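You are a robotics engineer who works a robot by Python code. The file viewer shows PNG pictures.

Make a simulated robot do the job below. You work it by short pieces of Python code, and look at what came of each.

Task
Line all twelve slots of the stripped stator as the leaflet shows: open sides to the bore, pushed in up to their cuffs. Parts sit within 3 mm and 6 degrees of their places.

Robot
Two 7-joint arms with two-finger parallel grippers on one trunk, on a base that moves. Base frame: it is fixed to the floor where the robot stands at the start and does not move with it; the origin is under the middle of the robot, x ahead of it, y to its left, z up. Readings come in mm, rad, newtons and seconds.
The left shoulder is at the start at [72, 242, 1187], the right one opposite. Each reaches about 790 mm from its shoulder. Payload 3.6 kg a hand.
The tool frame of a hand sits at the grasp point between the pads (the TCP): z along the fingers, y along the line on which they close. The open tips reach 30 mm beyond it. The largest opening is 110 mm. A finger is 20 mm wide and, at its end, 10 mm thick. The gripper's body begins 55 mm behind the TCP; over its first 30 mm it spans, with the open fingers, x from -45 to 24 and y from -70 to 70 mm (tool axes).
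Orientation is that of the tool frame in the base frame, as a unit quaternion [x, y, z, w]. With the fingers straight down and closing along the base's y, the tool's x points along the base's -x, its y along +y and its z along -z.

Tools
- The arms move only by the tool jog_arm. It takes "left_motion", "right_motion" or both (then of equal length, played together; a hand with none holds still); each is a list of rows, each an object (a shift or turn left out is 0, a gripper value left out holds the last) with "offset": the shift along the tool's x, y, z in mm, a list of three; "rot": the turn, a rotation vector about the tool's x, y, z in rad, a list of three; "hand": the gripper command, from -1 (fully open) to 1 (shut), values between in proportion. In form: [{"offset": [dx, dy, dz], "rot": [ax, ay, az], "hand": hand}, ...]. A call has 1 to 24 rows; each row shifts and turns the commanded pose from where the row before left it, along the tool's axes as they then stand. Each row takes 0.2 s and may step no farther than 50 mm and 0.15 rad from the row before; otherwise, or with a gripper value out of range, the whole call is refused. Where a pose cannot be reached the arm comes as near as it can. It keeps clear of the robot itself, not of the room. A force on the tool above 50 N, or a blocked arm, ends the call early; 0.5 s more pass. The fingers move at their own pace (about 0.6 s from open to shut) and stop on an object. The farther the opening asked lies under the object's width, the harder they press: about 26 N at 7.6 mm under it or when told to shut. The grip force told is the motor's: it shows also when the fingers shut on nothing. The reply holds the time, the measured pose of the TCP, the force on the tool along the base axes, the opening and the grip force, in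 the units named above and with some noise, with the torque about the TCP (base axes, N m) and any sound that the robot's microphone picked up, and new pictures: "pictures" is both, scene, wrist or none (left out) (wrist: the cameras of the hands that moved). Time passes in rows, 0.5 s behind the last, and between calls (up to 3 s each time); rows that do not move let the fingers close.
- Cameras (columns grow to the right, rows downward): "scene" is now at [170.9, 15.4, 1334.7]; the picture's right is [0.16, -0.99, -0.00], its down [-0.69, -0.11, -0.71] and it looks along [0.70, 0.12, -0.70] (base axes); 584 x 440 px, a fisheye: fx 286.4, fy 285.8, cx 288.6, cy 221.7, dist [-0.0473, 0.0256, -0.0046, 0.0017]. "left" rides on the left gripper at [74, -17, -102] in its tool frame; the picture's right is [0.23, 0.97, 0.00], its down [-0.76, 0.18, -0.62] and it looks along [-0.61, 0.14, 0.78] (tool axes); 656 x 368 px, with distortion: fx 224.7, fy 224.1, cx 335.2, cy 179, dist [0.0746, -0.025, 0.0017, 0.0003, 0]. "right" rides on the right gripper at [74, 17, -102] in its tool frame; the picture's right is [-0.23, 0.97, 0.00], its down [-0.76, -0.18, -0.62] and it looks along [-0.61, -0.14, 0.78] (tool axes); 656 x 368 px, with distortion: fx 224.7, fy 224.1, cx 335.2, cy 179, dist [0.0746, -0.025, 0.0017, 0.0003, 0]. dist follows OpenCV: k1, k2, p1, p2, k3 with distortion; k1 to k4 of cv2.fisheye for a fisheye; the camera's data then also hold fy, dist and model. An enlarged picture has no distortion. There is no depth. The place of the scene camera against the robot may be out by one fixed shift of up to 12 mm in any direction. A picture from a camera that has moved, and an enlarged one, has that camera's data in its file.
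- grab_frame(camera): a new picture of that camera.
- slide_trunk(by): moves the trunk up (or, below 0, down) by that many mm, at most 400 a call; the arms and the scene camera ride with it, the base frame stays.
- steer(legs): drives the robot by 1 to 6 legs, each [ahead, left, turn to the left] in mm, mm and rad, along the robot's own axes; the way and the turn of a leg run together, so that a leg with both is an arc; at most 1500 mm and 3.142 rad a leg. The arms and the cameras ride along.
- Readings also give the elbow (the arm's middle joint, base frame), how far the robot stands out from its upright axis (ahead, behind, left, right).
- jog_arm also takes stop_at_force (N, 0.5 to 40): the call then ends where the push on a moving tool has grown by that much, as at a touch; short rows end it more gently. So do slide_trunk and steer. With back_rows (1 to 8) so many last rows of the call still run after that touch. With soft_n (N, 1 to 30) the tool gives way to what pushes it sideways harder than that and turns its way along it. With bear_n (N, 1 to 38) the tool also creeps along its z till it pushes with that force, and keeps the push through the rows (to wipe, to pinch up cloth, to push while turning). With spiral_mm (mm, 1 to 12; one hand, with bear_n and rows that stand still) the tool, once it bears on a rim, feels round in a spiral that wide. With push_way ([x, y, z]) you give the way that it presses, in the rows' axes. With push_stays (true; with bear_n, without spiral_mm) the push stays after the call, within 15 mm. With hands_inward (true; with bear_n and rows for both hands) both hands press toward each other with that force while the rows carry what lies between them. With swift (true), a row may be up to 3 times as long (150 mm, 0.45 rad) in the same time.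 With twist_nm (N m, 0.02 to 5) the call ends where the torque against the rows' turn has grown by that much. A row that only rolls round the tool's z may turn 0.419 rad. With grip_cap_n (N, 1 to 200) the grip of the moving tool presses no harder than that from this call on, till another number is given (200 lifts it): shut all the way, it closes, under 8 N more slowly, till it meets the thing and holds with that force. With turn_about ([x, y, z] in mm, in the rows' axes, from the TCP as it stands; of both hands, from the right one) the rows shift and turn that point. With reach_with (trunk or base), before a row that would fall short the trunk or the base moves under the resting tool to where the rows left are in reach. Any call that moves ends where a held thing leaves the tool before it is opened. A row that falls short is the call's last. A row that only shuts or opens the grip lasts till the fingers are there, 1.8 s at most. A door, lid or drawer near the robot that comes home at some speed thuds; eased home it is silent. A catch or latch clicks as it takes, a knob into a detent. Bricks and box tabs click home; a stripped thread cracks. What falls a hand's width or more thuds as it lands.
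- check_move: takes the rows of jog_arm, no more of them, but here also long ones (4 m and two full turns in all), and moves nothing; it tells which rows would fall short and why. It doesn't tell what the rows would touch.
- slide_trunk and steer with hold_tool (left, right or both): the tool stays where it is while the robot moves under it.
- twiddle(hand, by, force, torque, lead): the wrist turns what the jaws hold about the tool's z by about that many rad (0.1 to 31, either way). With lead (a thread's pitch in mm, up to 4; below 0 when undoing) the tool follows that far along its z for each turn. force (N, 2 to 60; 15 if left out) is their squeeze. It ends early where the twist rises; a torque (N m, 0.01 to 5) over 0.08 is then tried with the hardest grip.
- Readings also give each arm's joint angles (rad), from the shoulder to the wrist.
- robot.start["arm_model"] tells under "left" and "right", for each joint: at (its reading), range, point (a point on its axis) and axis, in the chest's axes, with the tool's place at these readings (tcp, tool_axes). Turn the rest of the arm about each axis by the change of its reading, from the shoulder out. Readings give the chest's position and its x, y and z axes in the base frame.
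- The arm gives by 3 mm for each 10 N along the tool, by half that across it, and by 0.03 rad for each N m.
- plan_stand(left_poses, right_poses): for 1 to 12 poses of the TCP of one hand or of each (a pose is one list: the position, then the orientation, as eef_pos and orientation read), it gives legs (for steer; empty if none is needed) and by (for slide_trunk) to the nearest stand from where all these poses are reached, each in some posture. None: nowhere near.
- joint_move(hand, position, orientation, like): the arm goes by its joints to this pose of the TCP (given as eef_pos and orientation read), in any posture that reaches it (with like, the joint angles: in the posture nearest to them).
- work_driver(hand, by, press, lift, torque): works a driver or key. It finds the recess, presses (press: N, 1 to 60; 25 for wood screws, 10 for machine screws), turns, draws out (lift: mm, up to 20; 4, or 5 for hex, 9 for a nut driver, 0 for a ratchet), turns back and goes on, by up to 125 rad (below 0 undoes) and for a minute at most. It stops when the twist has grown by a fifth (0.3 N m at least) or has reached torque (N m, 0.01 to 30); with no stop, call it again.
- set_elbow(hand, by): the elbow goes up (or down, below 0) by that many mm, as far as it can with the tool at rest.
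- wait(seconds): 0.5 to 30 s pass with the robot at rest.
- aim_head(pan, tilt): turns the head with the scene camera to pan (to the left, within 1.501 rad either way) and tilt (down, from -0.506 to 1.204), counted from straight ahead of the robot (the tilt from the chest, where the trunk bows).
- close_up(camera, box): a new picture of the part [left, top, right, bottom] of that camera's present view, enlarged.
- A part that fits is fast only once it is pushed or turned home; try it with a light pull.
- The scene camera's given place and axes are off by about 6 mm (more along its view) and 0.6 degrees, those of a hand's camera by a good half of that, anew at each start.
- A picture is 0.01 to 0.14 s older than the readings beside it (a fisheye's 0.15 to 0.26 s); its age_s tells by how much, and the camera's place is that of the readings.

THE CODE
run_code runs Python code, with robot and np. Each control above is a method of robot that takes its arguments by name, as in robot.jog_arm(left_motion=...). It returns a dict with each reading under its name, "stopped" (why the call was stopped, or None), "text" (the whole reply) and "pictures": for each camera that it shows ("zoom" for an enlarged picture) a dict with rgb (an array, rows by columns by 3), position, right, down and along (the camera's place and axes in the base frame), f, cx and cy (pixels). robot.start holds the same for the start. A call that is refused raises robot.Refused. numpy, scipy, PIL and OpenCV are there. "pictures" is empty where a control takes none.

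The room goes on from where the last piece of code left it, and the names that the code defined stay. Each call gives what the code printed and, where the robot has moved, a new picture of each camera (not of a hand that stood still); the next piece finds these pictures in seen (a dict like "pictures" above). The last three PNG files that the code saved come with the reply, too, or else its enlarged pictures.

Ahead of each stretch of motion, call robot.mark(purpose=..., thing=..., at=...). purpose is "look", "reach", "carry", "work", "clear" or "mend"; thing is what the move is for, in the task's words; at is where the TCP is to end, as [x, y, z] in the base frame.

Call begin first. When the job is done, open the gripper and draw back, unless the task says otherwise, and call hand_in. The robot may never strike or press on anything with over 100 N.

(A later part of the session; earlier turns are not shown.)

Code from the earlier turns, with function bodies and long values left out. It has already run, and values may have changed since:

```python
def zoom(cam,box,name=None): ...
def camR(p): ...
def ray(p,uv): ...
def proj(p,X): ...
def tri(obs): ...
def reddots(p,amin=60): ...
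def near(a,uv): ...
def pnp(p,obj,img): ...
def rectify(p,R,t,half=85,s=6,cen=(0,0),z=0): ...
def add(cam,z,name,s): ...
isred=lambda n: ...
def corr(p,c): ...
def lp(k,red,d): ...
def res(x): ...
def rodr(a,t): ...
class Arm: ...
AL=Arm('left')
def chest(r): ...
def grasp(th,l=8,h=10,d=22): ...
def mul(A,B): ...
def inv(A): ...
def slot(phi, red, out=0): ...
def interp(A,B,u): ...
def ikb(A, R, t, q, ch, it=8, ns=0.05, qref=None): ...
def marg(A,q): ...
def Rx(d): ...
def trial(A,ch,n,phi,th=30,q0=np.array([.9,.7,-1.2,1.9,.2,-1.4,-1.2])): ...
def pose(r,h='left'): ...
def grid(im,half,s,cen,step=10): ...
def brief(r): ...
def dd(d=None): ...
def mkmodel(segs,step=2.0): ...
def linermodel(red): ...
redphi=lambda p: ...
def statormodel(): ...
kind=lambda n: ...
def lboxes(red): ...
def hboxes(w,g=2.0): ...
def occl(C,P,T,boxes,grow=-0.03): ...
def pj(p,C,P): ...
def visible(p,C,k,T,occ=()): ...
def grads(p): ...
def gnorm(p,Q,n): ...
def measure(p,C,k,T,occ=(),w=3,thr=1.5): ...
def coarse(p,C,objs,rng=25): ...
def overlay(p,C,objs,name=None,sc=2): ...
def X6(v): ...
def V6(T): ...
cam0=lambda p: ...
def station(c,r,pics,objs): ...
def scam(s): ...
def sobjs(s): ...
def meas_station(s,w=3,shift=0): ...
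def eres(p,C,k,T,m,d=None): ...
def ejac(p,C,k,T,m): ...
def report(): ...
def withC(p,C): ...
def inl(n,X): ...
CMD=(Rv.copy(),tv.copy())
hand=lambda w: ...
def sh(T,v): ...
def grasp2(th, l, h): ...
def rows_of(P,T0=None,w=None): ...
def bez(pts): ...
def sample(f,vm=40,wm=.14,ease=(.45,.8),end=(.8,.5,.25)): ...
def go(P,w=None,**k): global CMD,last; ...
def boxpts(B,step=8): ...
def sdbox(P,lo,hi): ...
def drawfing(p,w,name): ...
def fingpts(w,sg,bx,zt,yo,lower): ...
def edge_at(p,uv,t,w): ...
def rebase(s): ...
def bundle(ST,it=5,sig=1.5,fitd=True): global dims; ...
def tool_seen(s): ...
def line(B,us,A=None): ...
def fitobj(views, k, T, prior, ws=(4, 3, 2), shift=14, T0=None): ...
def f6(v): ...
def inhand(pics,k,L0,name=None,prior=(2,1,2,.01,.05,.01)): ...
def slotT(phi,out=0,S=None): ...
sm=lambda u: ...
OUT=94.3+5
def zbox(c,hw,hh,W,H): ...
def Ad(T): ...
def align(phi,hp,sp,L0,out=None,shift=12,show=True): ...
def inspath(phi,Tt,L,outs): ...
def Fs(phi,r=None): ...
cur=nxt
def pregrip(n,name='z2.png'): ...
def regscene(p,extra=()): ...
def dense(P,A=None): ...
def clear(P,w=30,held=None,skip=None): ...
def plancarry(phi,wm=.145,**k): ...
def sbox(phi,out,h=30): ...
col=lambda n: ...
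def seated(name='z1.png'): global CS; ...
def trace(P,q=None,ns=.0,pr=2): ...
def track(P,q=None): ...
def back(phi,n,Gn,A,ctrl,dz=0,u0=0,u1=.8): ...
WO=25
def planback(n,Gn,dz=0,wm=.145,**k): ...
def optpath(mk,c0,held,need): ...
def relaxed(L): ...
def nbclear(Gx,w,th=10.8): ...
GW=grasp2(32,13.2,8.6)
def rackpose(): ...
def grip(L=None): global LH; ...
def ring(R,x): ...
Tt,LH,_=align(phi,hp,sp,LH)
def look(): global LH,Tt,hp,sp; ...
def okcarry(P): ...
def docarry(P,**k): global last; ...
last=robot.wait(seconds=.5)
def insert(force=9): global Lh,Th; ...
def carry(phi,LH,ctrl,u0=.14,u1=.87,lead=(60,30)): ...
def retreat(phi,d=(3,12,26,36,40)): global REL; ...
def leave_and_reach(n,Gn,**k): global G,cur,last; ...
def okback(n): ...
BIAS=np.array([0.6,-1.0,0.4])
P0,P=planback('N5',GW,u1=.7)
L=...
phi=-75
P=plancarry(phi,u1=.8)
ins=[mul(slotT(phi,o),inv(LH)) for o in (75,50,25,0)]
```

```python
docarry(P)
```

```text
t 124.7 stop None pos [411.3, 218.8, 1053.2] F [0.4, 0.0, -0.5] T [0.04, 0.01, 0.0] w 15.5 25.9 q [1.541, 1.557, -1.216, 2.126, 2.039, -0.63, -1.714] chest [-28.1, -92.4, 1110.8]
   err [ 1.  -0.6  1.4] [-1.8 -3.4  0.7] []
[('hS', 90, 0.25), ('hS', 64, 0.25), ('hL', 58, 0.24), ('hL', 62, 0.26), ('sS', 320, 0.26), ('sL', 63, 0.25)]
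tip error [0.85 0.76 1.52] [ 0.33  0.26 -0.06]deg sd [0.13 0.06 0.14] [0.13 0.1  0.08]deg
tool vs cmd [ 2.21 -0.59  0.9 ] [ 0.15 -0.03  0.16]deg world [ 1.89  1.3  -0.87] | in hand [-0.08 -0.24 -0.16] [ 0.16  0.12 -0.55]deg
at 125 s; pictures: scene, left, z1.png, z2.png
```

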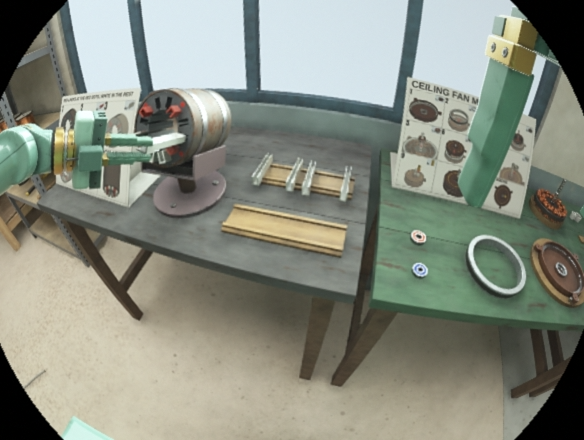

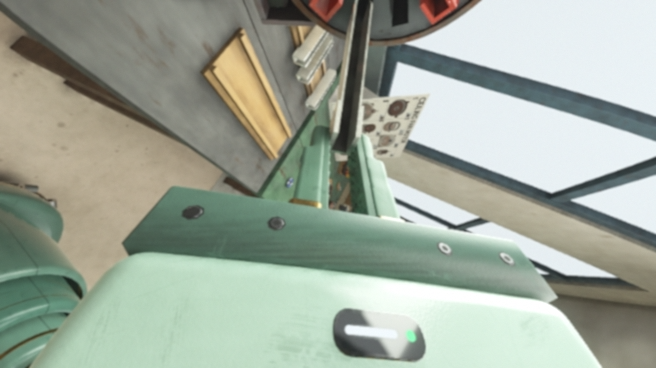

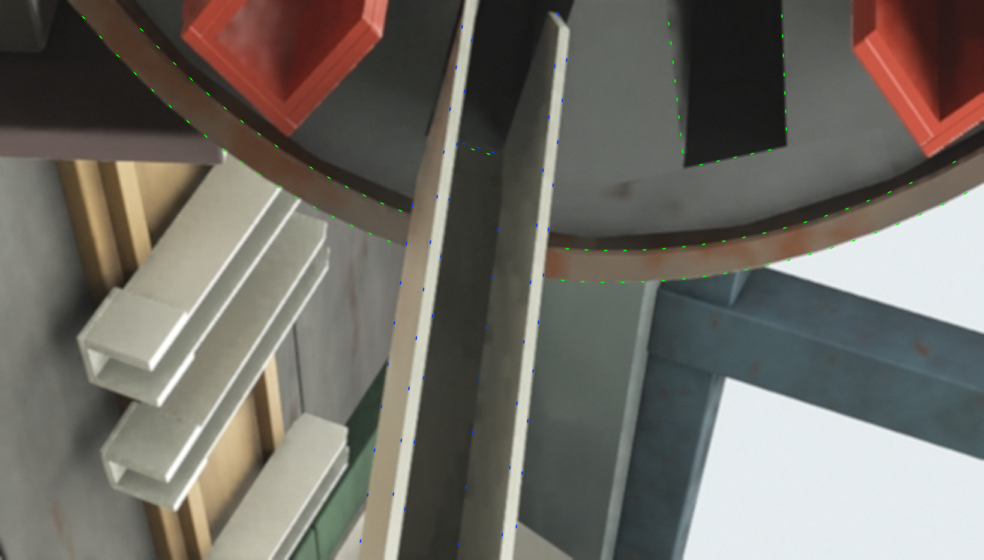

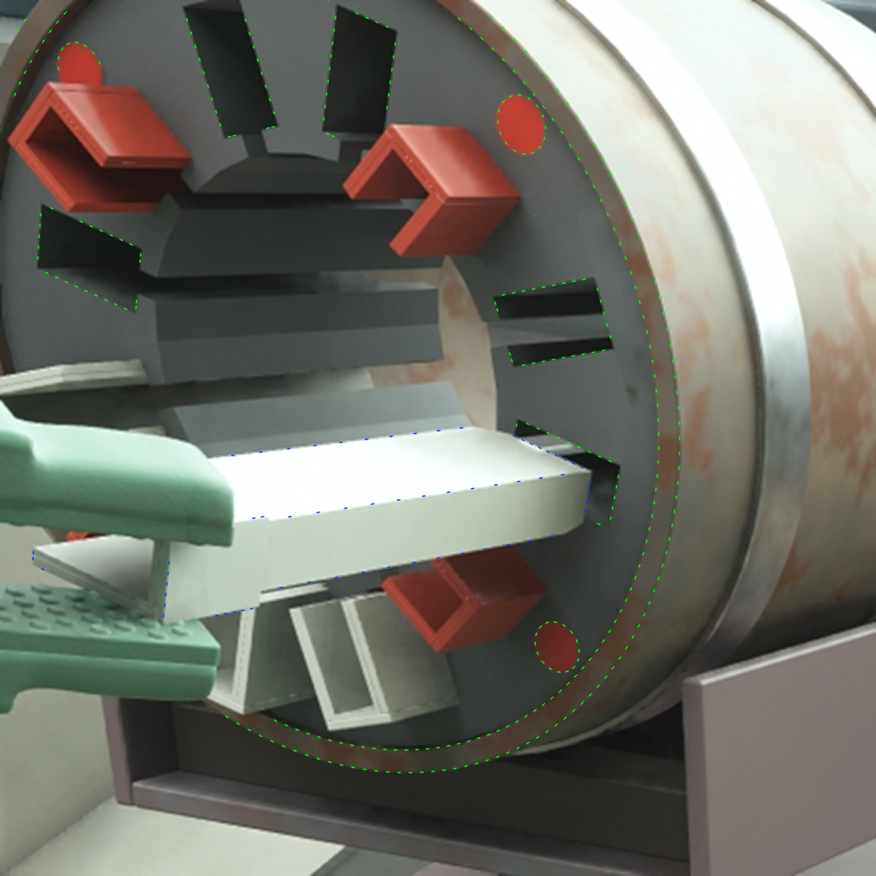

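```python
insert()
```

```text
t 130.5 stop None pos [502.3, 207.6, 1019.6] F [-2.7, -1.2, -0.1] T [0.0, 0.04, 0.0] w 15.4 26.1 q [1.553, 1.264, -1.292, 1.808, 1.986, -0.613, -1.787] chest [-28.3, -92.5, 1110.4]
   err [ 0.7 -1.4 -0.9] [ 1.7 -2.3  2.3] []
slot-frame force (array([-2.4,  0.5, -1.7]), array([-0.  ,  0.01,  0.04])) [-2.7  0.5 -1.5]
[('hS', 48, 0.29), ('hS', 6, 0.12), ('hS', 84, 0.25), ('hL', 44, 0.49), ('hL', 6, 0.25), ('sS', 208, 0.32), ('sL', 15, 0.2)]
tip error [0.12 0.32 0.78] [ 0.1  -0.19  0.07]deg sd [0.07 0.4  0.51] [0.2  0.25 0.22]deg
tool vs cmd [ 1.76 -0.7  -0.05] [0.16 0.04 0.13]deg world [ 0.9   1.56 -0.59] | in hand [-0.2  -0.15  0.11] [ 0.28 -0.   -0.5 ]deg
at 131 s; pictures: scene, left, z1.png, z2.png
```

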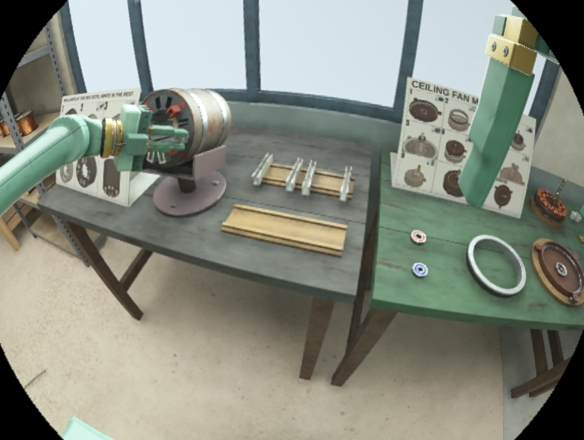

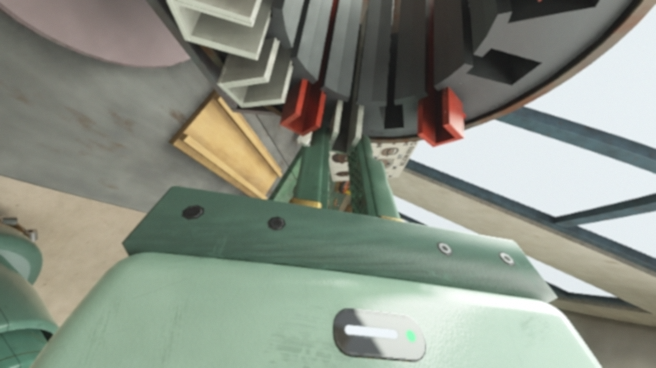

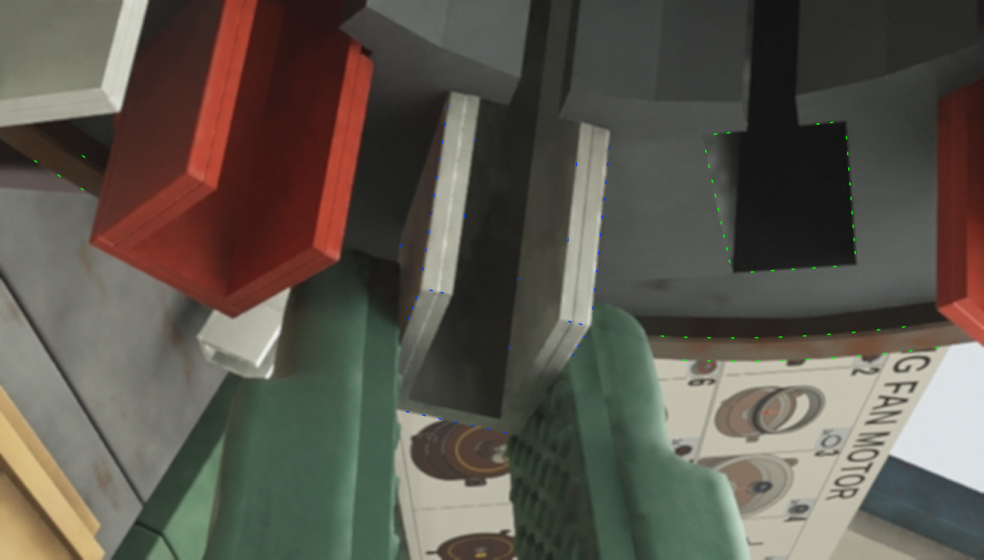

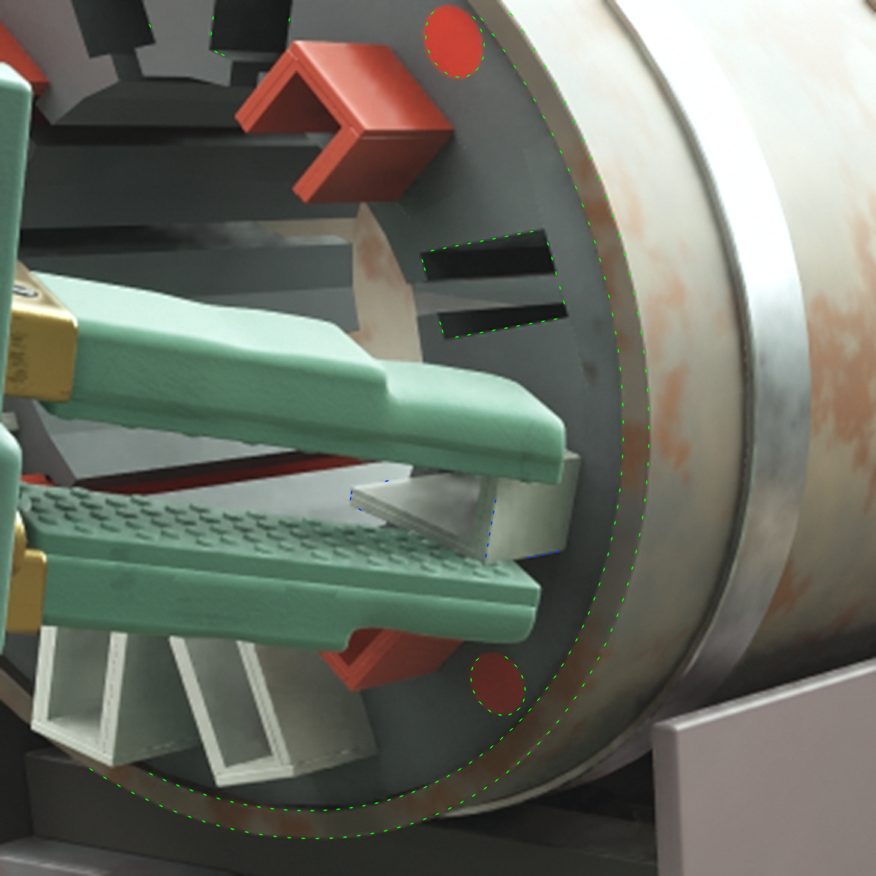

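```python
def simcarry(n,ph,A,q,**k):
    global CMD,LH,last,cur
    sv=(CMD,LH,last,cur);CMD=A;LH=inv(GW);cur=n;last=dict(last);last['left_joint angles']=list(q)
    try:
        f=optpath(lambda c:carry(ph,LH,c,**k),[[400,CMD[1][1]*.7+30,980],[360,190,1060]],GW,20);P=sample(f,vm=45,wm=.145,end=(.7,.45,.2))
        ins=[mul(slotT(ph,o),GW) for o in (75,50,25,0)];print(n,ph,len(P),track(P),track(P+ins));return P,ins
    finally: CMD,LH,last,cur=sv
BIAS=np.array([0.9,-1.0,0.7])
for n in ('F0','F5'):
    P0,P=planback(n,GW,u1=.7);q=track(P0+P)[0]
    for ph,k in ((105,dict(lead=(45,22))),(-255,dict(u0=.17,u1=.7,lead=(45,22)))):
        Pc,ins=simcarry(n,ph,P[-1],q,**k)
        print('   ',robot.check_move(left_motion=rows_of(P0[-1:]+P[::-3][::-1]+Pc[::-3][::-1]+ins[1::2]))['text'])
```

```text
15 {'stator': 22.7, 'cradle': 19.8, 'table': 48.7, 'leaf': 58.1, 'liners': 17.2, 'rack': 50.2, 'cuffs': 26.6} 
 {'stator': 28.4, 'cradle': 15.8, 'table': 2.8, 'leaf': 217.0, 'liners': 4.1, 'rack': 4.6, 'cuffs': 46.5} (array([ 1.51,  0.61, -1.64,  1.47,  0.56, -0.9 , -1.55]), 'margin 0.51 err 0.0 step 0.19')
[[465, 190, 1037], [475, 156, 1039], [492, 115, 1037], [510, 82, 1029], [526, 64, 1019], [540, 55, 1006], [552, 52, 991], [562, 55, 975], [571, 61, 958], [580, 70, 938], [589, 82, 909], [597, 88, 880], [603, 88, 861], [606, 88, 851], [607, 88, 848]]
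every row is in reach
F0 105 19 (array([ 2.72,  1.32, -2.56,  2.35,  0.67, -1.58, -2.91]), 'margin 0.01 err 59.4 step 1.22') (array([ 2.44,  0.98, -2.5 ,  2.  ,  0.6 , -1.44, -2.7 ]), 'margin 0.01 err 59.4 step 1.22')
    every row is in reach
F0 -255 39 (array([ 0.93, -0.35,  0.6 ,  2.35,  0.28, -1.6 ,  1.09]), 'margin 0.00 err 0.0 step 0.19') (array([ 0.91, -0.3 ,  0.52,  2.  ,  0.07, -1.21,  1.12]), 'margin 0.00 err 0.0 step 0.19')
    every row is in reach
15 {'stator': 41.6, 'cradle': 59.4, 'table': 47.8, 'leaf': 57.8, 'liners': 17.1, 'rack': 50.2, 'cuffs': 27.6} 
 {'stator': 226.0, 'cradle': 225.2, 'table': 2.8, 'leaf': 424.9, 'liners': 4.2, 'rack': 4.7, 'cuffs': 241.6} (array([ 1.58,  0.07, -1.79,  1.22,  0.68, -1.19, -1.24]), 'margin 0.47 err 0.0 step 0.19')
[[464, 191, 1040], [472, 158, 1044], [484, 116, 1042], [497, 75, 1035], [509, 37, 1025], [521, 3, 1011], [531, -27, 996], [540, -53, 979], [549, -75, 960], [557, -95, 939], [566, -113, 908], [574, -119, 879], [580, -120, 860], [583, -121, 851], [584, -121, 848]]
every row is in reach
F5 105 20 (array([ 2.62,  1.36, -2.44,  2.35,  0.67, -1.6 , -2.95]), 'margin 0.01 err 53.7 step 0.80') (array([ 2.39,  1.02, -2.42,  2.  ,  0.59, -1.45, -2.75]), 'margin 0.01 err 53.7 step 0.80')
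    every row is in reach
F5 -255 37 (array([ 0.96, -0.39,  0.65,  2.35,  0.27, -1.59,  1.02]), 'margin 0.00 err 0.0 step 0.17') (array([ 0.94, -0.35,  0.57,  2.  ,  0.06, -1.19,  1.05]), 'margin 0.00 err 0.0 step 0.17')
    every row is in reach
at 131 s; pictures: scene
```

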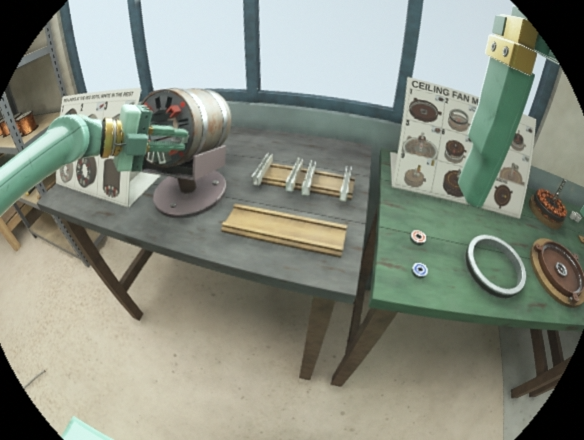

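```python
q5_=track(P0+P)[0];sv=CMD
for k in (dict(u0=.25,u1=1.0,lead=(45,22)),dict(u0=.4,u1=1.0,lead=(45,22))):
    Pc,ins=simcarry('F5',105,P[-1],q5_,**k);CMD=P[-1];trace(Pc+ins,q5_);CMD=sv
    print([p[1].round().astype(int).tolist() for p in Pc])
# joint 7 against elbow height at the slot's mouth
T=mul(slotT(105,OUT),GW);q=np.array([1.8,1.4,-1.6,2.35,.7,-1.7,-3.1]);lim=AL.lim.copy();AL.lim[6]=[-4,4]
for i in range(9):
    q,e,Pp=ikb(AL,*T,q,chest(last),it=15,ns=0);print(q.round(2),Pp[3].round());q=q+[.12,0,-.12,0,0,0,0]
AL.lim=lim
```

```text
F5 105 21 (array([ 2.48,  1.38, -2.29,  2.35,  0.67, -1.61, -2.99]), 'margin 0.01 err 0.0 step 0.67') (array([ 2.3 ,  1.06, -2.3 ,  2.  ,  0.59, -1.46, -2.81]), 'margin 0.01 err 0.0 step 0.67')
0 [ 1.62  0.09 -1.77  1.27  0.73 -1.23 -1.25] 0.0 [ 298.  148. 1044.] [ 421. -103.  968.]
2 [ 1.72  0.23 -1.7   1.58  0.89 -1.45 -1.2 ] 0.0 [ 300.  192. 1080.] [ 387.  -81. 1037.]
4 [ 1.85  0.41 -1.65  1.88  1.11 -1.65 -1.18] 0.0 [ 288.  248. 1119.] [ 348.  -34. 1100.]
6 [ 2.    0.59 -1.64  2.09  1.35 -1.8  -1.25] 0.0 [ 260.  300. 1159.] [ 313.   15. 1152.]
8 [ 2.14  0.79 -1.64  2.24  1.55 -1.92 -1.43] 0.0 [ 217.  350. 1186.] [ 282.   68. 1192.]
10 [ 2.25  1.01 -1.64  2.34  1.67 -2.03 -1.72] 0.0 [ 164.  397. 1188.] [ 256.  124. 1217.]
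12 [ 2.27  1.2  -1.63  2.4   1.62 -2.08 -2.09] 0.0 [ 115.  430. 1168.] [ 239.  173. 1218.]
14 [ 2.22  1.36 -1.63  2.43  1.41 -2.   -2.49] 0.0 [  78.  448. 1144.] [ 232.  209. 1200.]
16 [ 2.15  1.45 -1.69  2.43  1.1  -1.83 -2.83] 0.0 [  55.  455. 1126.] [ 235.  232. 1166.]
18 [ 2.37  1.44 -2.09  2.4   0.79 -1.66 -3.  ] 0.0 [  53.  455. 1129.] [ 247.  241. 1127.]
20 [ 2.48  1.38 -2.29  2.35  0.67 -1.61 -2.99] 0.0 [  65.  452. 1142.] [ 260.  241. 1111.]
22 [ 2.39  1.21 -2.3   2.19  0.62 -1.54 -2.88] 0.0 [ 109.  434. 1163.] [ 307.  234. 1094.]
24 [ 2.3   1.06 -2.3   2.    0.59 -1.46 -2.81] 0.0 [ 150.  411. 1172.] [ 354.  229. 1077.]
[[582, -121, 868], [568, -115, 900], [548, -98, 936], [526, -75, 967], [506, -47, 995], [487, -15, 1020], [468, 18, 1043], [451, 54, 1063], [434, 91, 1081], [419, 130, 1097], [406, 169, 1110], [396, 206, 1118], [390, 238, 1123], [387, 265, 1124], [387, 287, 1121], [390, 304, 1115], [396, 316, 1107], [405, 321, 1097], [415, 322, 1089], [423, 321, 1083], [430, 320, 1080]]
F5 105 24 (array([ 2.43,  1.39, -2.23,  2.35,  0.67, -1.61, -3.  ]), 'margin 0.00 err 0.0 step 0.41') (array([ 2.26,  1.08, -2.24,  2.  ,  0.58, -1.47, -2.84]), 'margin 0.00 err 0.0 step 0.41')
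0 [ 1.62  0.09 -1.77  1.27  0.73 -1.23 -1.25] 0.0 [ 298.  148. 1044.] [ 422. -103.  968.]
2 [ 1.73  0.22 -1.7   1.55  0.89 -1.43 -1.22] 0.0 [ 301.  188. 1081.] [ 394.  -83. 1038.]
4 [ 1.85  0.4  -1.63  1.84  1.09 -1.6  -1.18] 0.0 [ 289.  243. 1119.] [ 357.  -39. 1104.]
6 [ 1.96  0.61 -1.58  2.07  1.3  -1.68 -1.2 ] 0.0 [ 259.  304. 1150.] [ 319.   21. 1158.]
8 [ 2.07  0.85 -1.54  2.24  1.5  -1.71 -1.32] 0.0 [ 210.  364. 1168.] [ 286.   86. 1198.]
10 [ 2.17  1.07 -1.53  2.33  1.68 -1.82 -1.58] 0.0 [ 154.  409. 1171.] [ 258.  143. 1222.]
12 [ 2.2   1.22 -1.54  2.38  1.72 -1.93 -1.86] 0.0 [ 114.  432. 1161.] [ 242.  180. 1224.]
14 [ 2.19  1.32 -1.56  2.4   1.63 -1.98 -2.14] 0.0 [  89.  444. 1147.] [ 236.  202. 1211.]
16 [ 2.14  1.38 -1.58  2.42  1.44 -1.96 -2.42] 0.0 [  72.  450. 1135.] [ 235.  217. 1190.]
18 [ 2.08  1.43 -1.63  2.42  1.18 -1.87 -2.7 ] 0.0 [  61.  454. 1125.] [ 238.  228. 1163.]
20 [ 2.02  1.45 -1.69  2.4   0.89 -1.73 -2.95] 0.0 [  57.  455. 1118.] [ 246.  237. 1134.]
22 [ 2.44  1.41 -2.22  2.37  0.71 -1.62 -3.  ] 0.0 [  60.  453. 1136.] [ 255.  241. 1115.]
24 [ 2.38  1.3  -2.24  2.27  0.65 -1.58 -2.94] 0.0 [  87.  444. 1149.] [ 284.  237. 1102.]
26 [ 2.3   1.15 -2.24  2.1   0.6  -1.51 -2.86] 0.0 [ 129.  425. 1162.] [ 331.  232. 1085.]
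27 [ 2.26  1.08 -2.24  2.    0.58 -1.47 -2.84] 0.0 [ 149.  413. 1165.] [ 354.  229. 1077.]
[[582, -120, 868], [572, -114, 900], [555, -100, 938], [535, -80, 971], [515, -56, 1001], [494, -28, 1027], [474, 4, 1048], [454, 38, 1067], [435, 75, 1081], [417, 113, 1092], [402, 153, 1099], [392, 187, 1103], [385, 216, 1104], [382, 239, 1103], [380, 260, 1102], [381, 277, 1100], [384, 291, 1097], [388, 302, 1095], [394, 310, 1092], [401, 316, 1089], [410, 320, 1087], [418, 321, 1084], [424, 320, 1082], [430, 320, 1080]]
[ 1.82  1.42 -1.58  2.35  0.67 -1.64 -3.1 ] [  66.  453. 1108.]
[ 1.93  1.42 -1.7   2.35  0.67 -1.64 -3.08] [  66.  453. 1113.]
[ 2.05  1.42 -1.82  2.35  0.67 -1.63 -3.06] [  66.  453. 1118.]
[ 2.16  1.41 -1.95  2.35  0.67 -1.63 -3.04] [  66.  453. 1124.]
[ 2.28  1.4  -2.07  2.35  0.67 -1.62 -3.02] [  66.  452. 1130.]
[ 2.39  1.39 -2.19  2.35  0.67 -1.62 -3.  ] [  66.  452. 1137.]
[ 2.5   1.37 -2.31  2.35  0.67 -1.61 -2.98] [  66.  451. 1144.]
[ 2.6   1.35 -2.43  2.35  0.67 -1.6  -2.95] [  67.  449. 1154.]
[ 2.7   1.32 -2.55  2.35  0.67 -1.59 -2.91] [  67.  447. 1165.]
at 131 s; pictures: none, as the robot has not moved
```

```python
if okback('F5'): L=leave_and_reach('F5',GW)
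```

```text
t 132.2 stop None pos [466.1, 209.6, 1034.2] F [-0.8, -0.6, 0.1] T [-0.01, 0.01, -0.02] w 25.5 0.0 q [1.56, 1.377, -1.276, 1.958, 1.946, -0.614, -1.695] chest [-28.0, -92.5, 1110.4]
   err [ 1.6  0.5 -0.3] [ 2.6 -0.3 -0.8] []
t 135.5 stop None pos [586.4, -121.2, 847.7] F [-0.2, 0.5, -0.6] T [-0.01, 0.0, 0.01] w 25.5 0.1 q [1.578, 0.061, -1.78, 1.206, 0.681, -1.182, -1.253] chest [-28.1, -92.7, 1111.1]
   err [0.8 0.  2.2] [-1.2  0.6 -1.2] []
stator fit 465 0.25 cuff gaps {-45: (-0.0, 55, 0.22), 45: (0.0, 65, 0.18), -135: (0.1, 59, 0.2), -225: (-0.1, 62, 0.21), 75: (-0.7, 70, 0.23), 15: (0.5, 75, 0.22), -15: (0.5, 66, 0.27), -75: (0.7, 68, 0.45)}
liner vs plan [-0.57 -2.07 -0.97] [-0.01 -0.23 -0.05]deg 147 0.24 sd [0.17 0.05 0.24] [0.09 0.08 0.03]deg
at 136 s; pictures: scene, left, z1.png, z2.png
```

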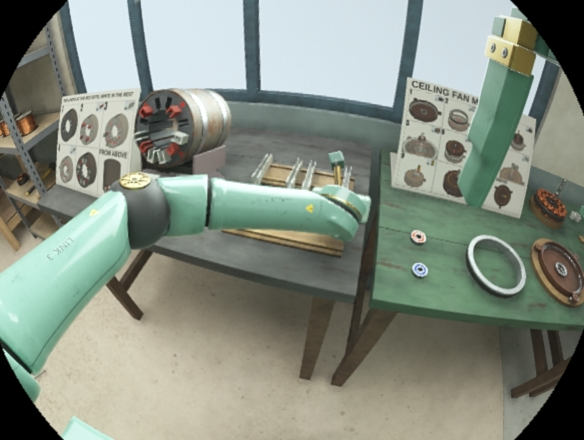

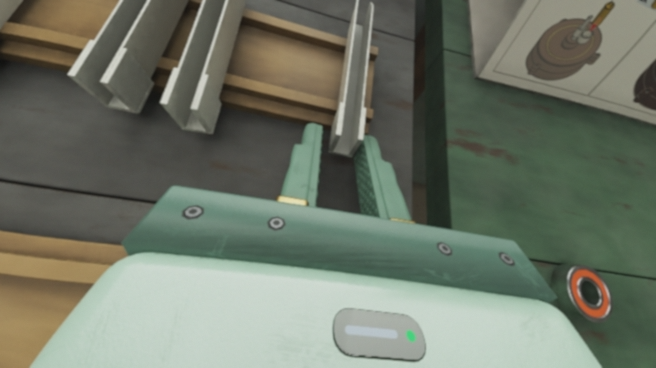

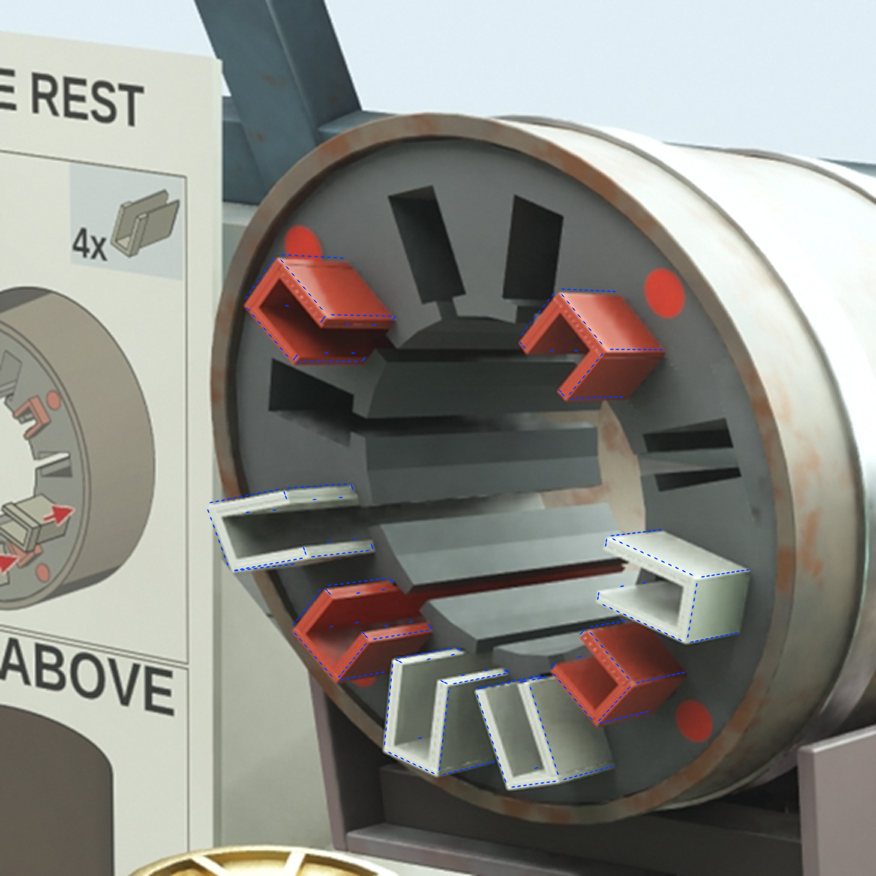

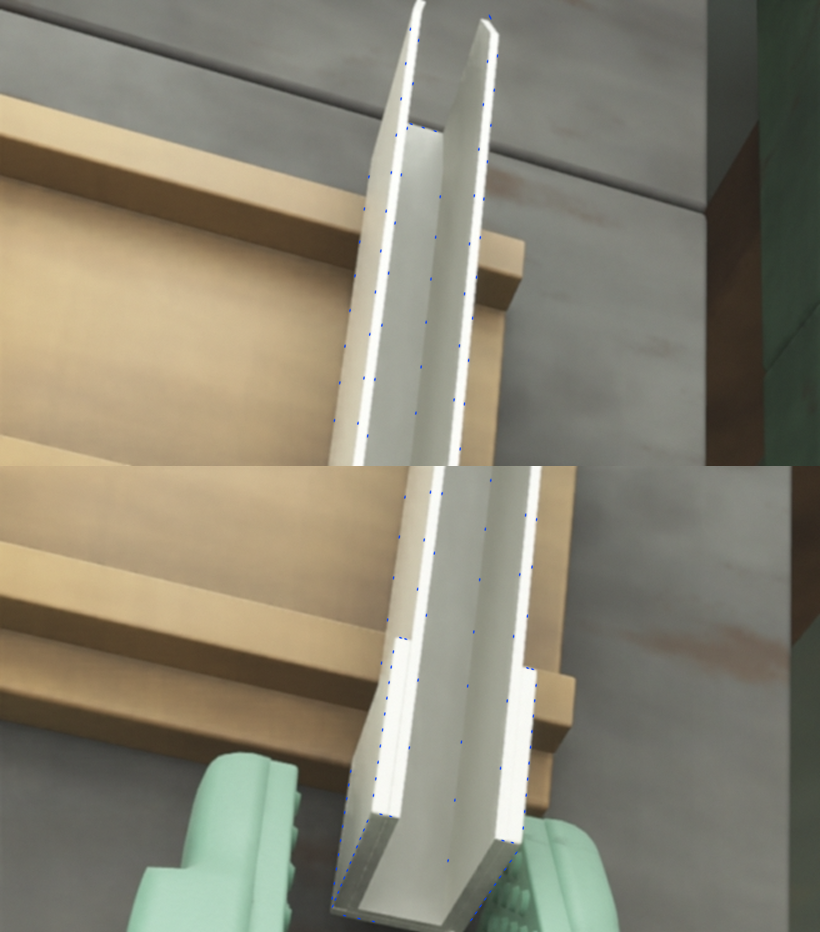

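```python
grip(sh(L,[0,0,.25]));phi=105;WO=27;BS=np.array([1.5,0,0])
P=plancarry(phi,u0=.27,u1=1.0,lead=(55,30));ins=[mul(slotT(phi,o),inv(LH)) for o in (75,50,25,0)];trace(P+ins,pr=3);print(clear(ins[-1:],16),okcarry(P))
print([clear([T],16,inv(LH))['cuffs'] for T in P[-9:]])
```

```text
t 136.2 stop None pos [586.4, -121.1, 847.9] F [0.4, -0.4, -0.2] T [-0.04, -0.01, 0.01] w 15.4 25.8 q [1.574, 0.058, -1.78, 1.203, 0.679, -1.182, -1.251] chest [-28.1, -92.6, 1111.1]
   err [ 1.9 -1.8  2.2] [-1.2  0.6 -1.2] []
liner vs plan [-0.09 -0.21  0.49] [ 0.08 -0.52 -0.87]deg 125 0.23 sd [0.22 0.07 0.28] [0.1  0.09 0.04]deg
finger-neighbour room [2.25, 0.76]
21 {'stator': 25.9, 'cradle': 76.2, 'table': 36.4, 'leaf': 54.8, 'liners': 60.7, 'rack': 34.4, 'cuffs': 11.1} 7.6 (array([ 2.38,  1.39, -2.19,  2.36,  0.67, -1.63, -2.99]), 'margin 0.00 err 0.0 step 0.42')
[[581, -123, 867], [565, -118, 898], [543, -101, 931], [521, -76, 961], [502, -47, 988], [483, -16, 1013], [466, 17, 1036], [450, 52, 1057], [435, 88, 1077], [421, 126, 1095], [409, 164, 1109], [400, 200, 1120], [394, 231, 1126], [390, 258, 1128], [389, 281, 1126], [390, 298, 1121], [395, 311, 1112], [403, 319, 1100], [412, 320, 1090], [422, 320, 1083], [430, 319, 1080]]
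every row is in reach
0 [ 1.61  0.08 -1.76  1.27  0.72 -1.24 -1.25] 0.0 [ 297.  146. 1042.] [ 420. -105.  967.]
3 [ 1.76  0.32 -1.66  1.75  0.98 -1.57 -1.17] 0.0 [ 296.  220. 1093.] [ 363.  -60. 1064.]
6 [ 1.97  0.59 -1.63  2.09  1.35 -1.83 -1.25] 0.0 [ 263.  298. 1154.] [ 312.   12. 1147.]
9 [ 2.19  0.87 -1.63  2.28  1.64 -2.01 -1.55] 0.0 [ 198.  369. 1190.] [ 272.   90. 1206.]
12 [ 2.26  1.16 -1.61  2.38  1.65 -2.12 -2.06] 0.0 [ 126.  424. 1173.] [ 243.  164. 1221.]
15 [ 2.18  1.38 -1.63  2.43  1.29 -1.97 -2.64] 0.0 [  72.  450. 1138.] [ 234.  215. 1188.]
18 [ 2.23  1.45 -1.94  2.41  0.79 -1.69 -3.  ] 0.0 [  54.  456. 1124.] [ 245.  238. 1127.]
21 [ 2.34  1.31 -2.2   2.27  0.64 -1.6  -2.94] 0.0 [  88.  444. 1146.] [ 285.  236. 1101.]
24 [ 2.23  1.09 -2.21  2.    0.57 -1.48 -2.84] 0.0 [ 149.  414. 1161.] [ 355.  229. 1076.]
{'stator': 4.5, 'cradle': 53.3, 'table': 164.7, 'leaf': 45.0, 'liners': 244.5, 'rack': 200.0, 'cuffs': 2.7} False
[25.1, 36.0, 35.6, 33.3, 27.4, 16.5, 7.9, 9.2, 8.8]
at 136 s; pictures: scene, left, 307_zoom.png, 308_zoom.png
```

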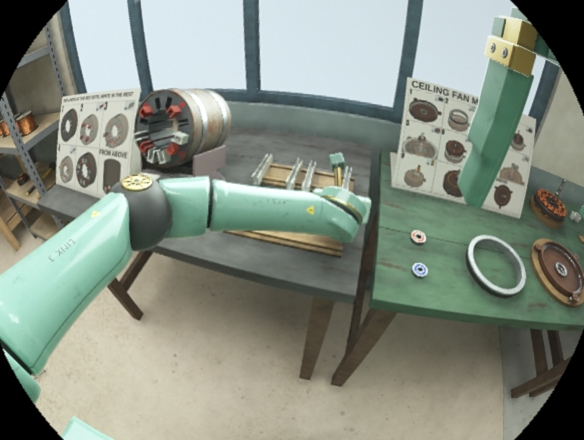

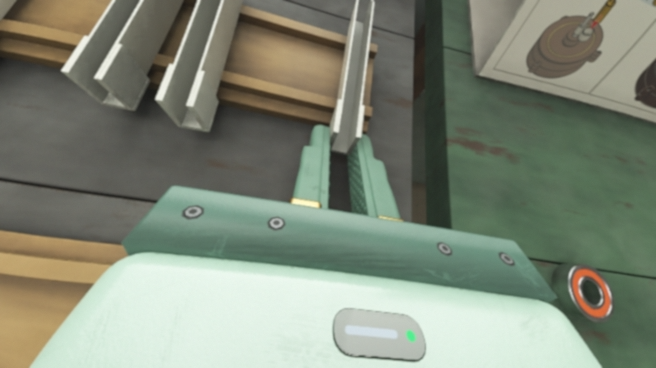

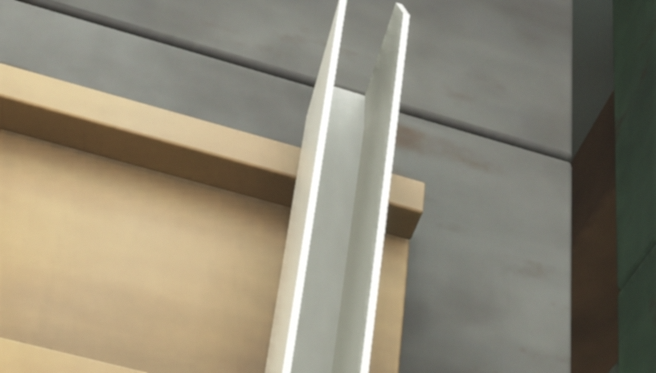

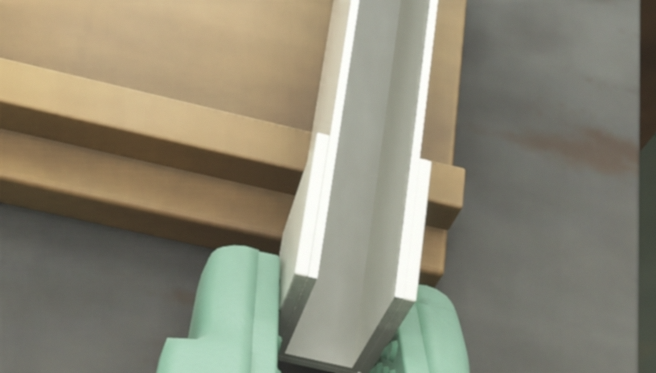

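```python
P=P[:17]+dense(P[17:20],P[16])+P[20:]
t=robot.check_move(left_motion=rows_of(P))['text'];print(len(P),t)
if t.startswith('every'): docarry(P)
```

```text
24 every row is in reach
t 141.4 stop None pos [430.9, 319.9, 1080.8] F [-0.5, 1.0, 0.7] T [-0.02, 0.0, -0.03] w 15.3 26.1 q [2.269, 1.398, -2.065, 2.356, 0.668, -1.635, -3.009] chest [-27.9, -92.4, 1110.5]
   err [-1.  -0.5  1. ] [1.5 0.9 5.2] []
[('hS', 59, 0.25), ('hS', 29, 0.25), ('hL', 55, 0.26), ('hL', 61, 0.52), ('sS', 201, 0.26), ('sL', 79, 0.26)]
tip error [-0.04 -0.83  0.52] [ 0.32  0.22 -0.16]deg sd [0.34 0.12 0.4 ] [0.15 0.2  0.1 ]deg
tool vs cmd [ 1.39 -0.12  0.45] [ 0.06 -0.03  0.15]deg world [ 0.91 -1.04 -0.5 ] | in hand [ 0.11 -0.36  0.24] [ 0.24 -0.23 -0.44]deg
at 142 s; pictures: scene, left, z1.png, z2.png
```

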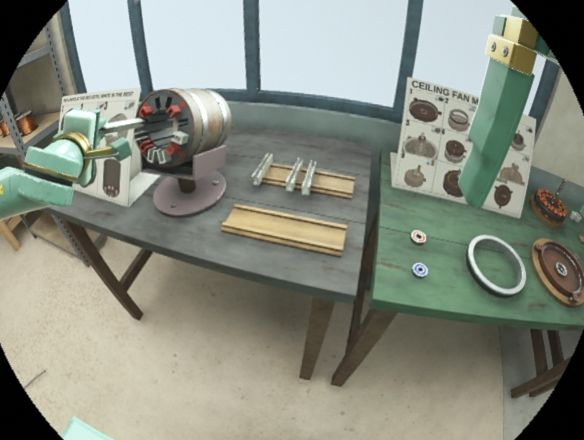

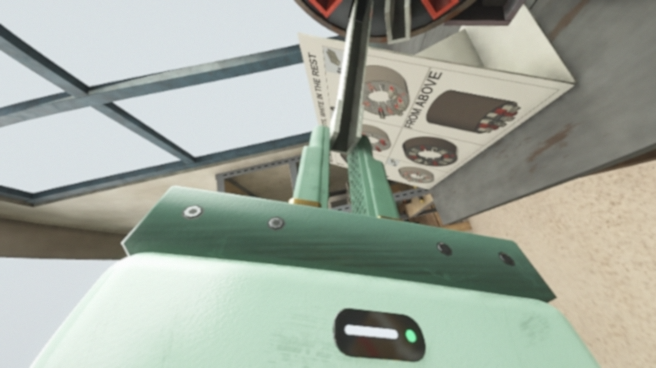

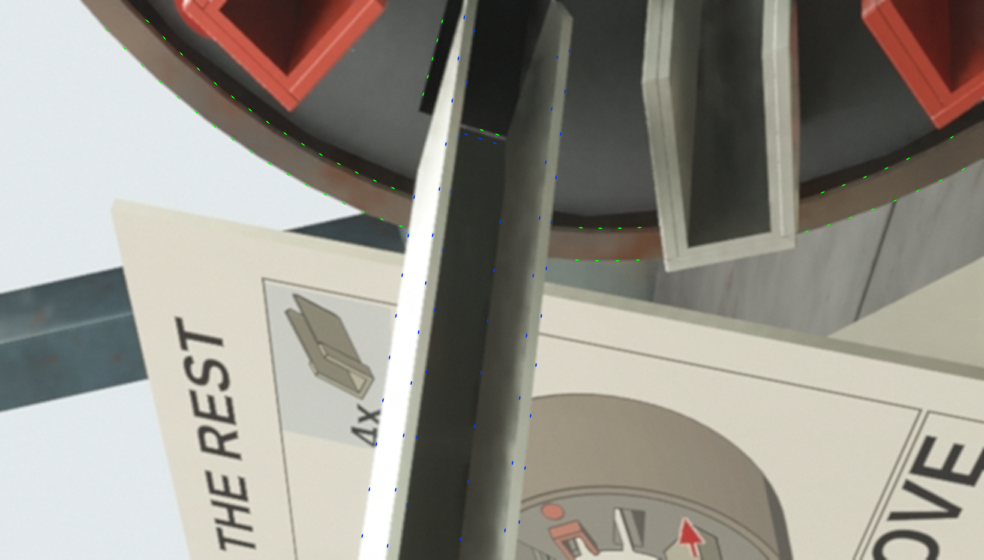

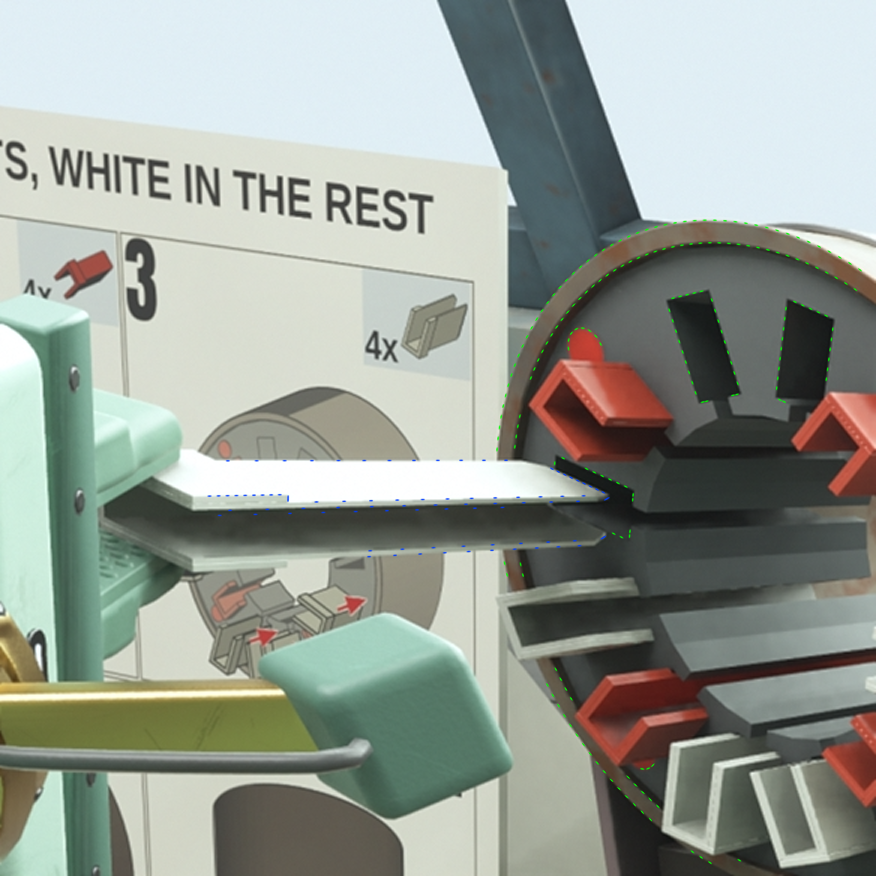

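```python
insert()
```

```text
t 147.2 stop None pos [525.4, 311.6, 1046.4] F [-3.7, -0.3, 1.8] T [0.02, 0.02, 0.01] w 15.3 25.3 q [2.129, 1.112, -2.084, 1.995, 0.562, -1.484, -2.89] chest [-29.4, -91.1, 1113.0]
   err [-1.7  0.4  1.8] [ 0.4  0.9 -0.2] []
slot-frame force (array([-4. ,  0.6,  0.6]), array([ 0.01,  0.01, -0.03])) [-3.5  0.1  0.5]
[('hS', 15, 0.23), ('hS', 66, 0.23), ('hS', 11, 0.26), ('hL', 42, 0.25), ('hL', 6, 0.29), ('sS', 109, 0.25)]
tip error [ 0.69  0.2  -1.77] [-0.16  0.19 -0.09]deg sd [0.23 0.46 0.8 ] [0.26 0.31 0.25]deg
tool vs cmd [-0.17 -0.4   0.75] [-0.   -0.01  0.08]deg world [0.73 0.35 0.31] | in hand [ 0.03 -0.24  0.34] [ 0.19 -0.02 -0.52]deg
at 147 s; pictures: scene, left, z1.png, z2.png
```

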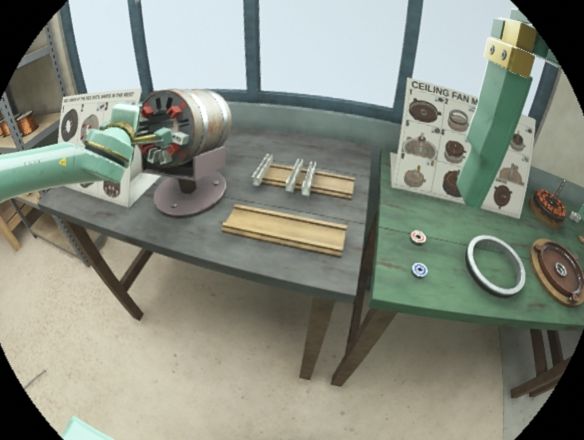

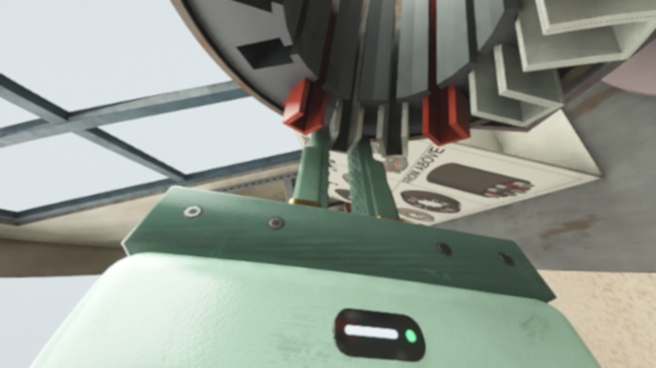

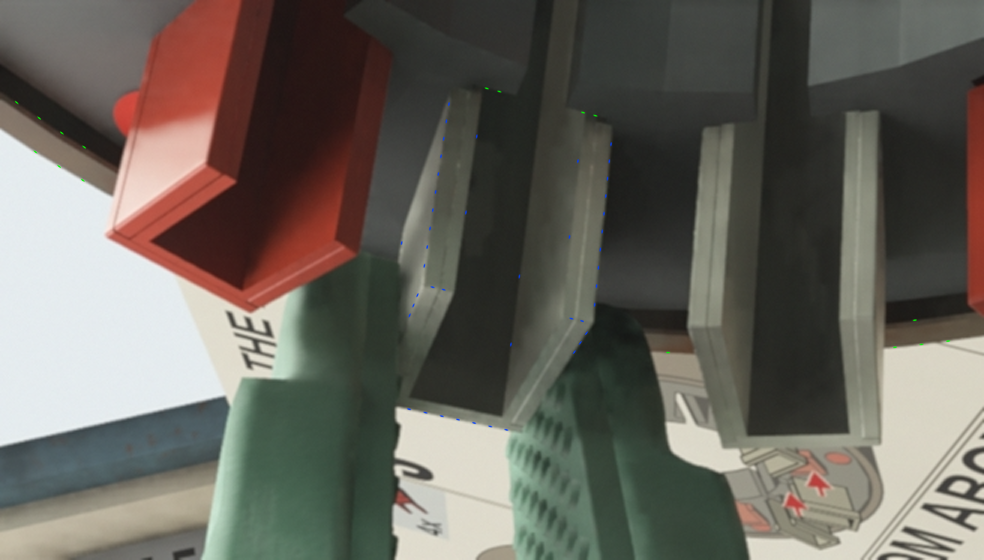

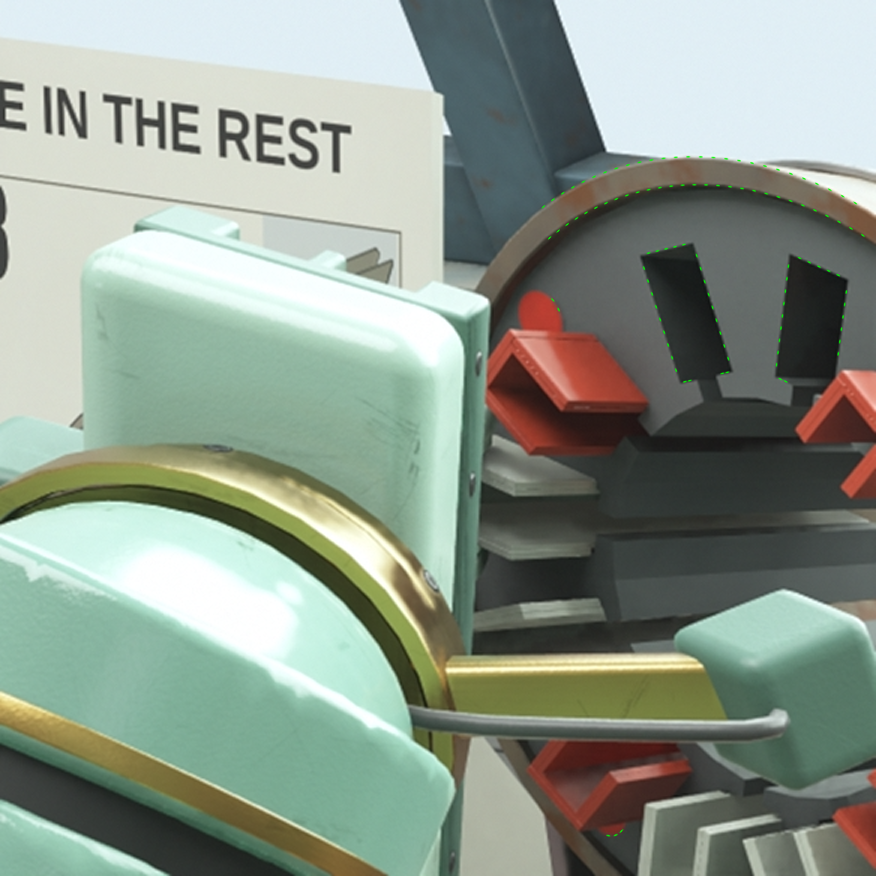

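```python
BIAS=np.array([1.0,-.2,0.7])
for n in ('F0','F3'):
    P0,P=planback(n,GW,u1=.62);q=track(P0+P)[0]
    for ph,k in ((-105,dict(u1=.7)),(-105,dict(u0=.25,u1=.9)),(-165,dict(u0=.17,u1=.65)),(-195,dict(u0=.17,u1=.65))):
        Pc,ins=simcarry(n,ph,P[-1],q,**k)
```

```text
19 {'stator': 22.5, 'cradle': 18.1, 'table': 46.8, 'leaf': 45.9, 'liners': 18.0, 'rack': 49.5, 'cuffs': 23.2} 
 {'stator': 28.7, 'cradle': 15.8, 'table': 2.8, 'leaf': 216.8, 'liners': 5.3, 'rack': 4.6, 'cuffs': 47.1} (array([ 1.47,  0.6 , -1.59,  1.46,  0.56, -0.91, -1.58]), 'margin 0.08 err 0.0 step 0.25')
[[479, 298, 1062], [472, 265, 1060], [469, 224, 1056], [470, 191, 1049], [473, 165, 1042], [479, 143, 1034], [486, 126, 1025], [494, 112, 1015], [503, 101, 1005], [513, 92, 995], [524, 86, 984], [535, 82, 971], [547, 80, 958], [562, 81, 940], [585, 85, 906], [596, 88, 879], [603, 87, 860], [606, 87, 851], [607, 87, 848]]
every row is in reach
F0 -105 19 (array([ 0.26,  1.78, -0.16,  2.17,  0.64,  0.12, -0.21]), 'margin 0.13 err 0.0 step 0.89') (array([-0.84,  1.92,  0.84,  1.83,  0.81,  0.19, -0.43]), 'margin 0.13 err 0.0 step 0.89')
F0 -105 19 (array([ 1.65,  1.59, -1.43,  2.17,  2.08, -0.21, -1.57]), 'margin 0.20 err 0.0 step 0.17') (array([ 1.53,  1.29, -1.36,  1.83,  2.24, -0.21, -1.82]), 'margin 0.20 err 0.0 step 0.17')
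F0 -165 26 (array([ 0.32,  0.86,  0.21,  2.28,  0.76, -0.6 ,  0.32]), 'margin 0.09 err 0.0 step 0.24') (array([ 0.62,  0.76, -0.11,  1.93,  0.67, -0.44,  0.17]), 'margin 0.09 err 0.0 step 0.24')
F0 -195 30 (array([ 0.48,  0.38,  0.31,  2.33,  0.68, -1.02,  0.61]), 'margin 0.08 err 0.0 step 0.36') (array([ 0.63,  0.31,  0.15,  1.97,  0.51, -0.75,  0.45]), 'margin 0.08 err 0.0 step 0.36')
19 {'stator': 32.4, 'cradle': 60.5, 'table': 46.7, 'leaf': 44.5, 'liners': 17.3, 'rack': 49.5, 'cuffs': 24.6} 
 {'stator': 146.9, 'cradle': 141.1, 'table': 2.8, 'leaf': 343.9, 'liners': 5.2, 'rack': 4.6, 'cuffs': 162.8} (array([ 1.53,  0.3 , -1.71,  1.38,  0.62, -1.19, -1.29]), 'margin 0.08 err 0.0 step 0.21')
[[478, 301, 1066], [471, 275, 1069], [469, 244, 1069], [470, 215, 1066], [474, 187, 1060], [479, 161, 1052], [485, 136, 1044], [492, 113, 1034], [500, 91, 1022], [508, 70, 1010], [517, 50, 997], [527, 31, 982], [538, 12, 964], [552, -9, 940], [569, -28, 906], [579, -35, 879], [585, -36, 860], [588, -36, 851], [590, -36, 848]]
every row is in reach
F3 -105 19 (array([ 0.26,  1.77, -0.16,  2.17,  0.57,  0.12, -0.14]), 'margin 0.14 err 0.0 step 0.71') (array([-0.87,  1.91,  0.88,  1.83,  0.75,  0.18, -0.37]), 'margin 0.14 err 0.0 step 0.71')
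F3 -105 20 (array([ 1.63,  1.59, -1.4 ,  2.17,  2.08, -0.21, -1.57]), 'margin 0.17 err 0.0 step 0.17') (array([ 1.52,  1.29, -1.34,  1.83,  2.23, -0.22, -1.81]), 'margin 0.17 err 0.0 step 0.17')
F3 -165 26 (array([ 0.29,  0.92,  0.19,  2.28,  0.66, -0.56,  0.44]), 'margin 0.09 err 0.0 step 0.18') (array([ 0.63,  0.81, -0.16,  1.93,  0.57, -0.41,  0.3 ]), 'margin 0.09 err 0.0 step 0.18')
F3 -195 30 (array([ 0.49,  0.36,  0.32,  2.33,  0.69, -1.04,  0.58]), 'margin 0.09 err 0.0 step 0.15') (array([ 0.64,  0.29,  0.17,  1.97,  0.53, -0.76,  0.42]), 'margin 0.09 err 0.0 step 0.15')
at 147 s; pictures: scene
```

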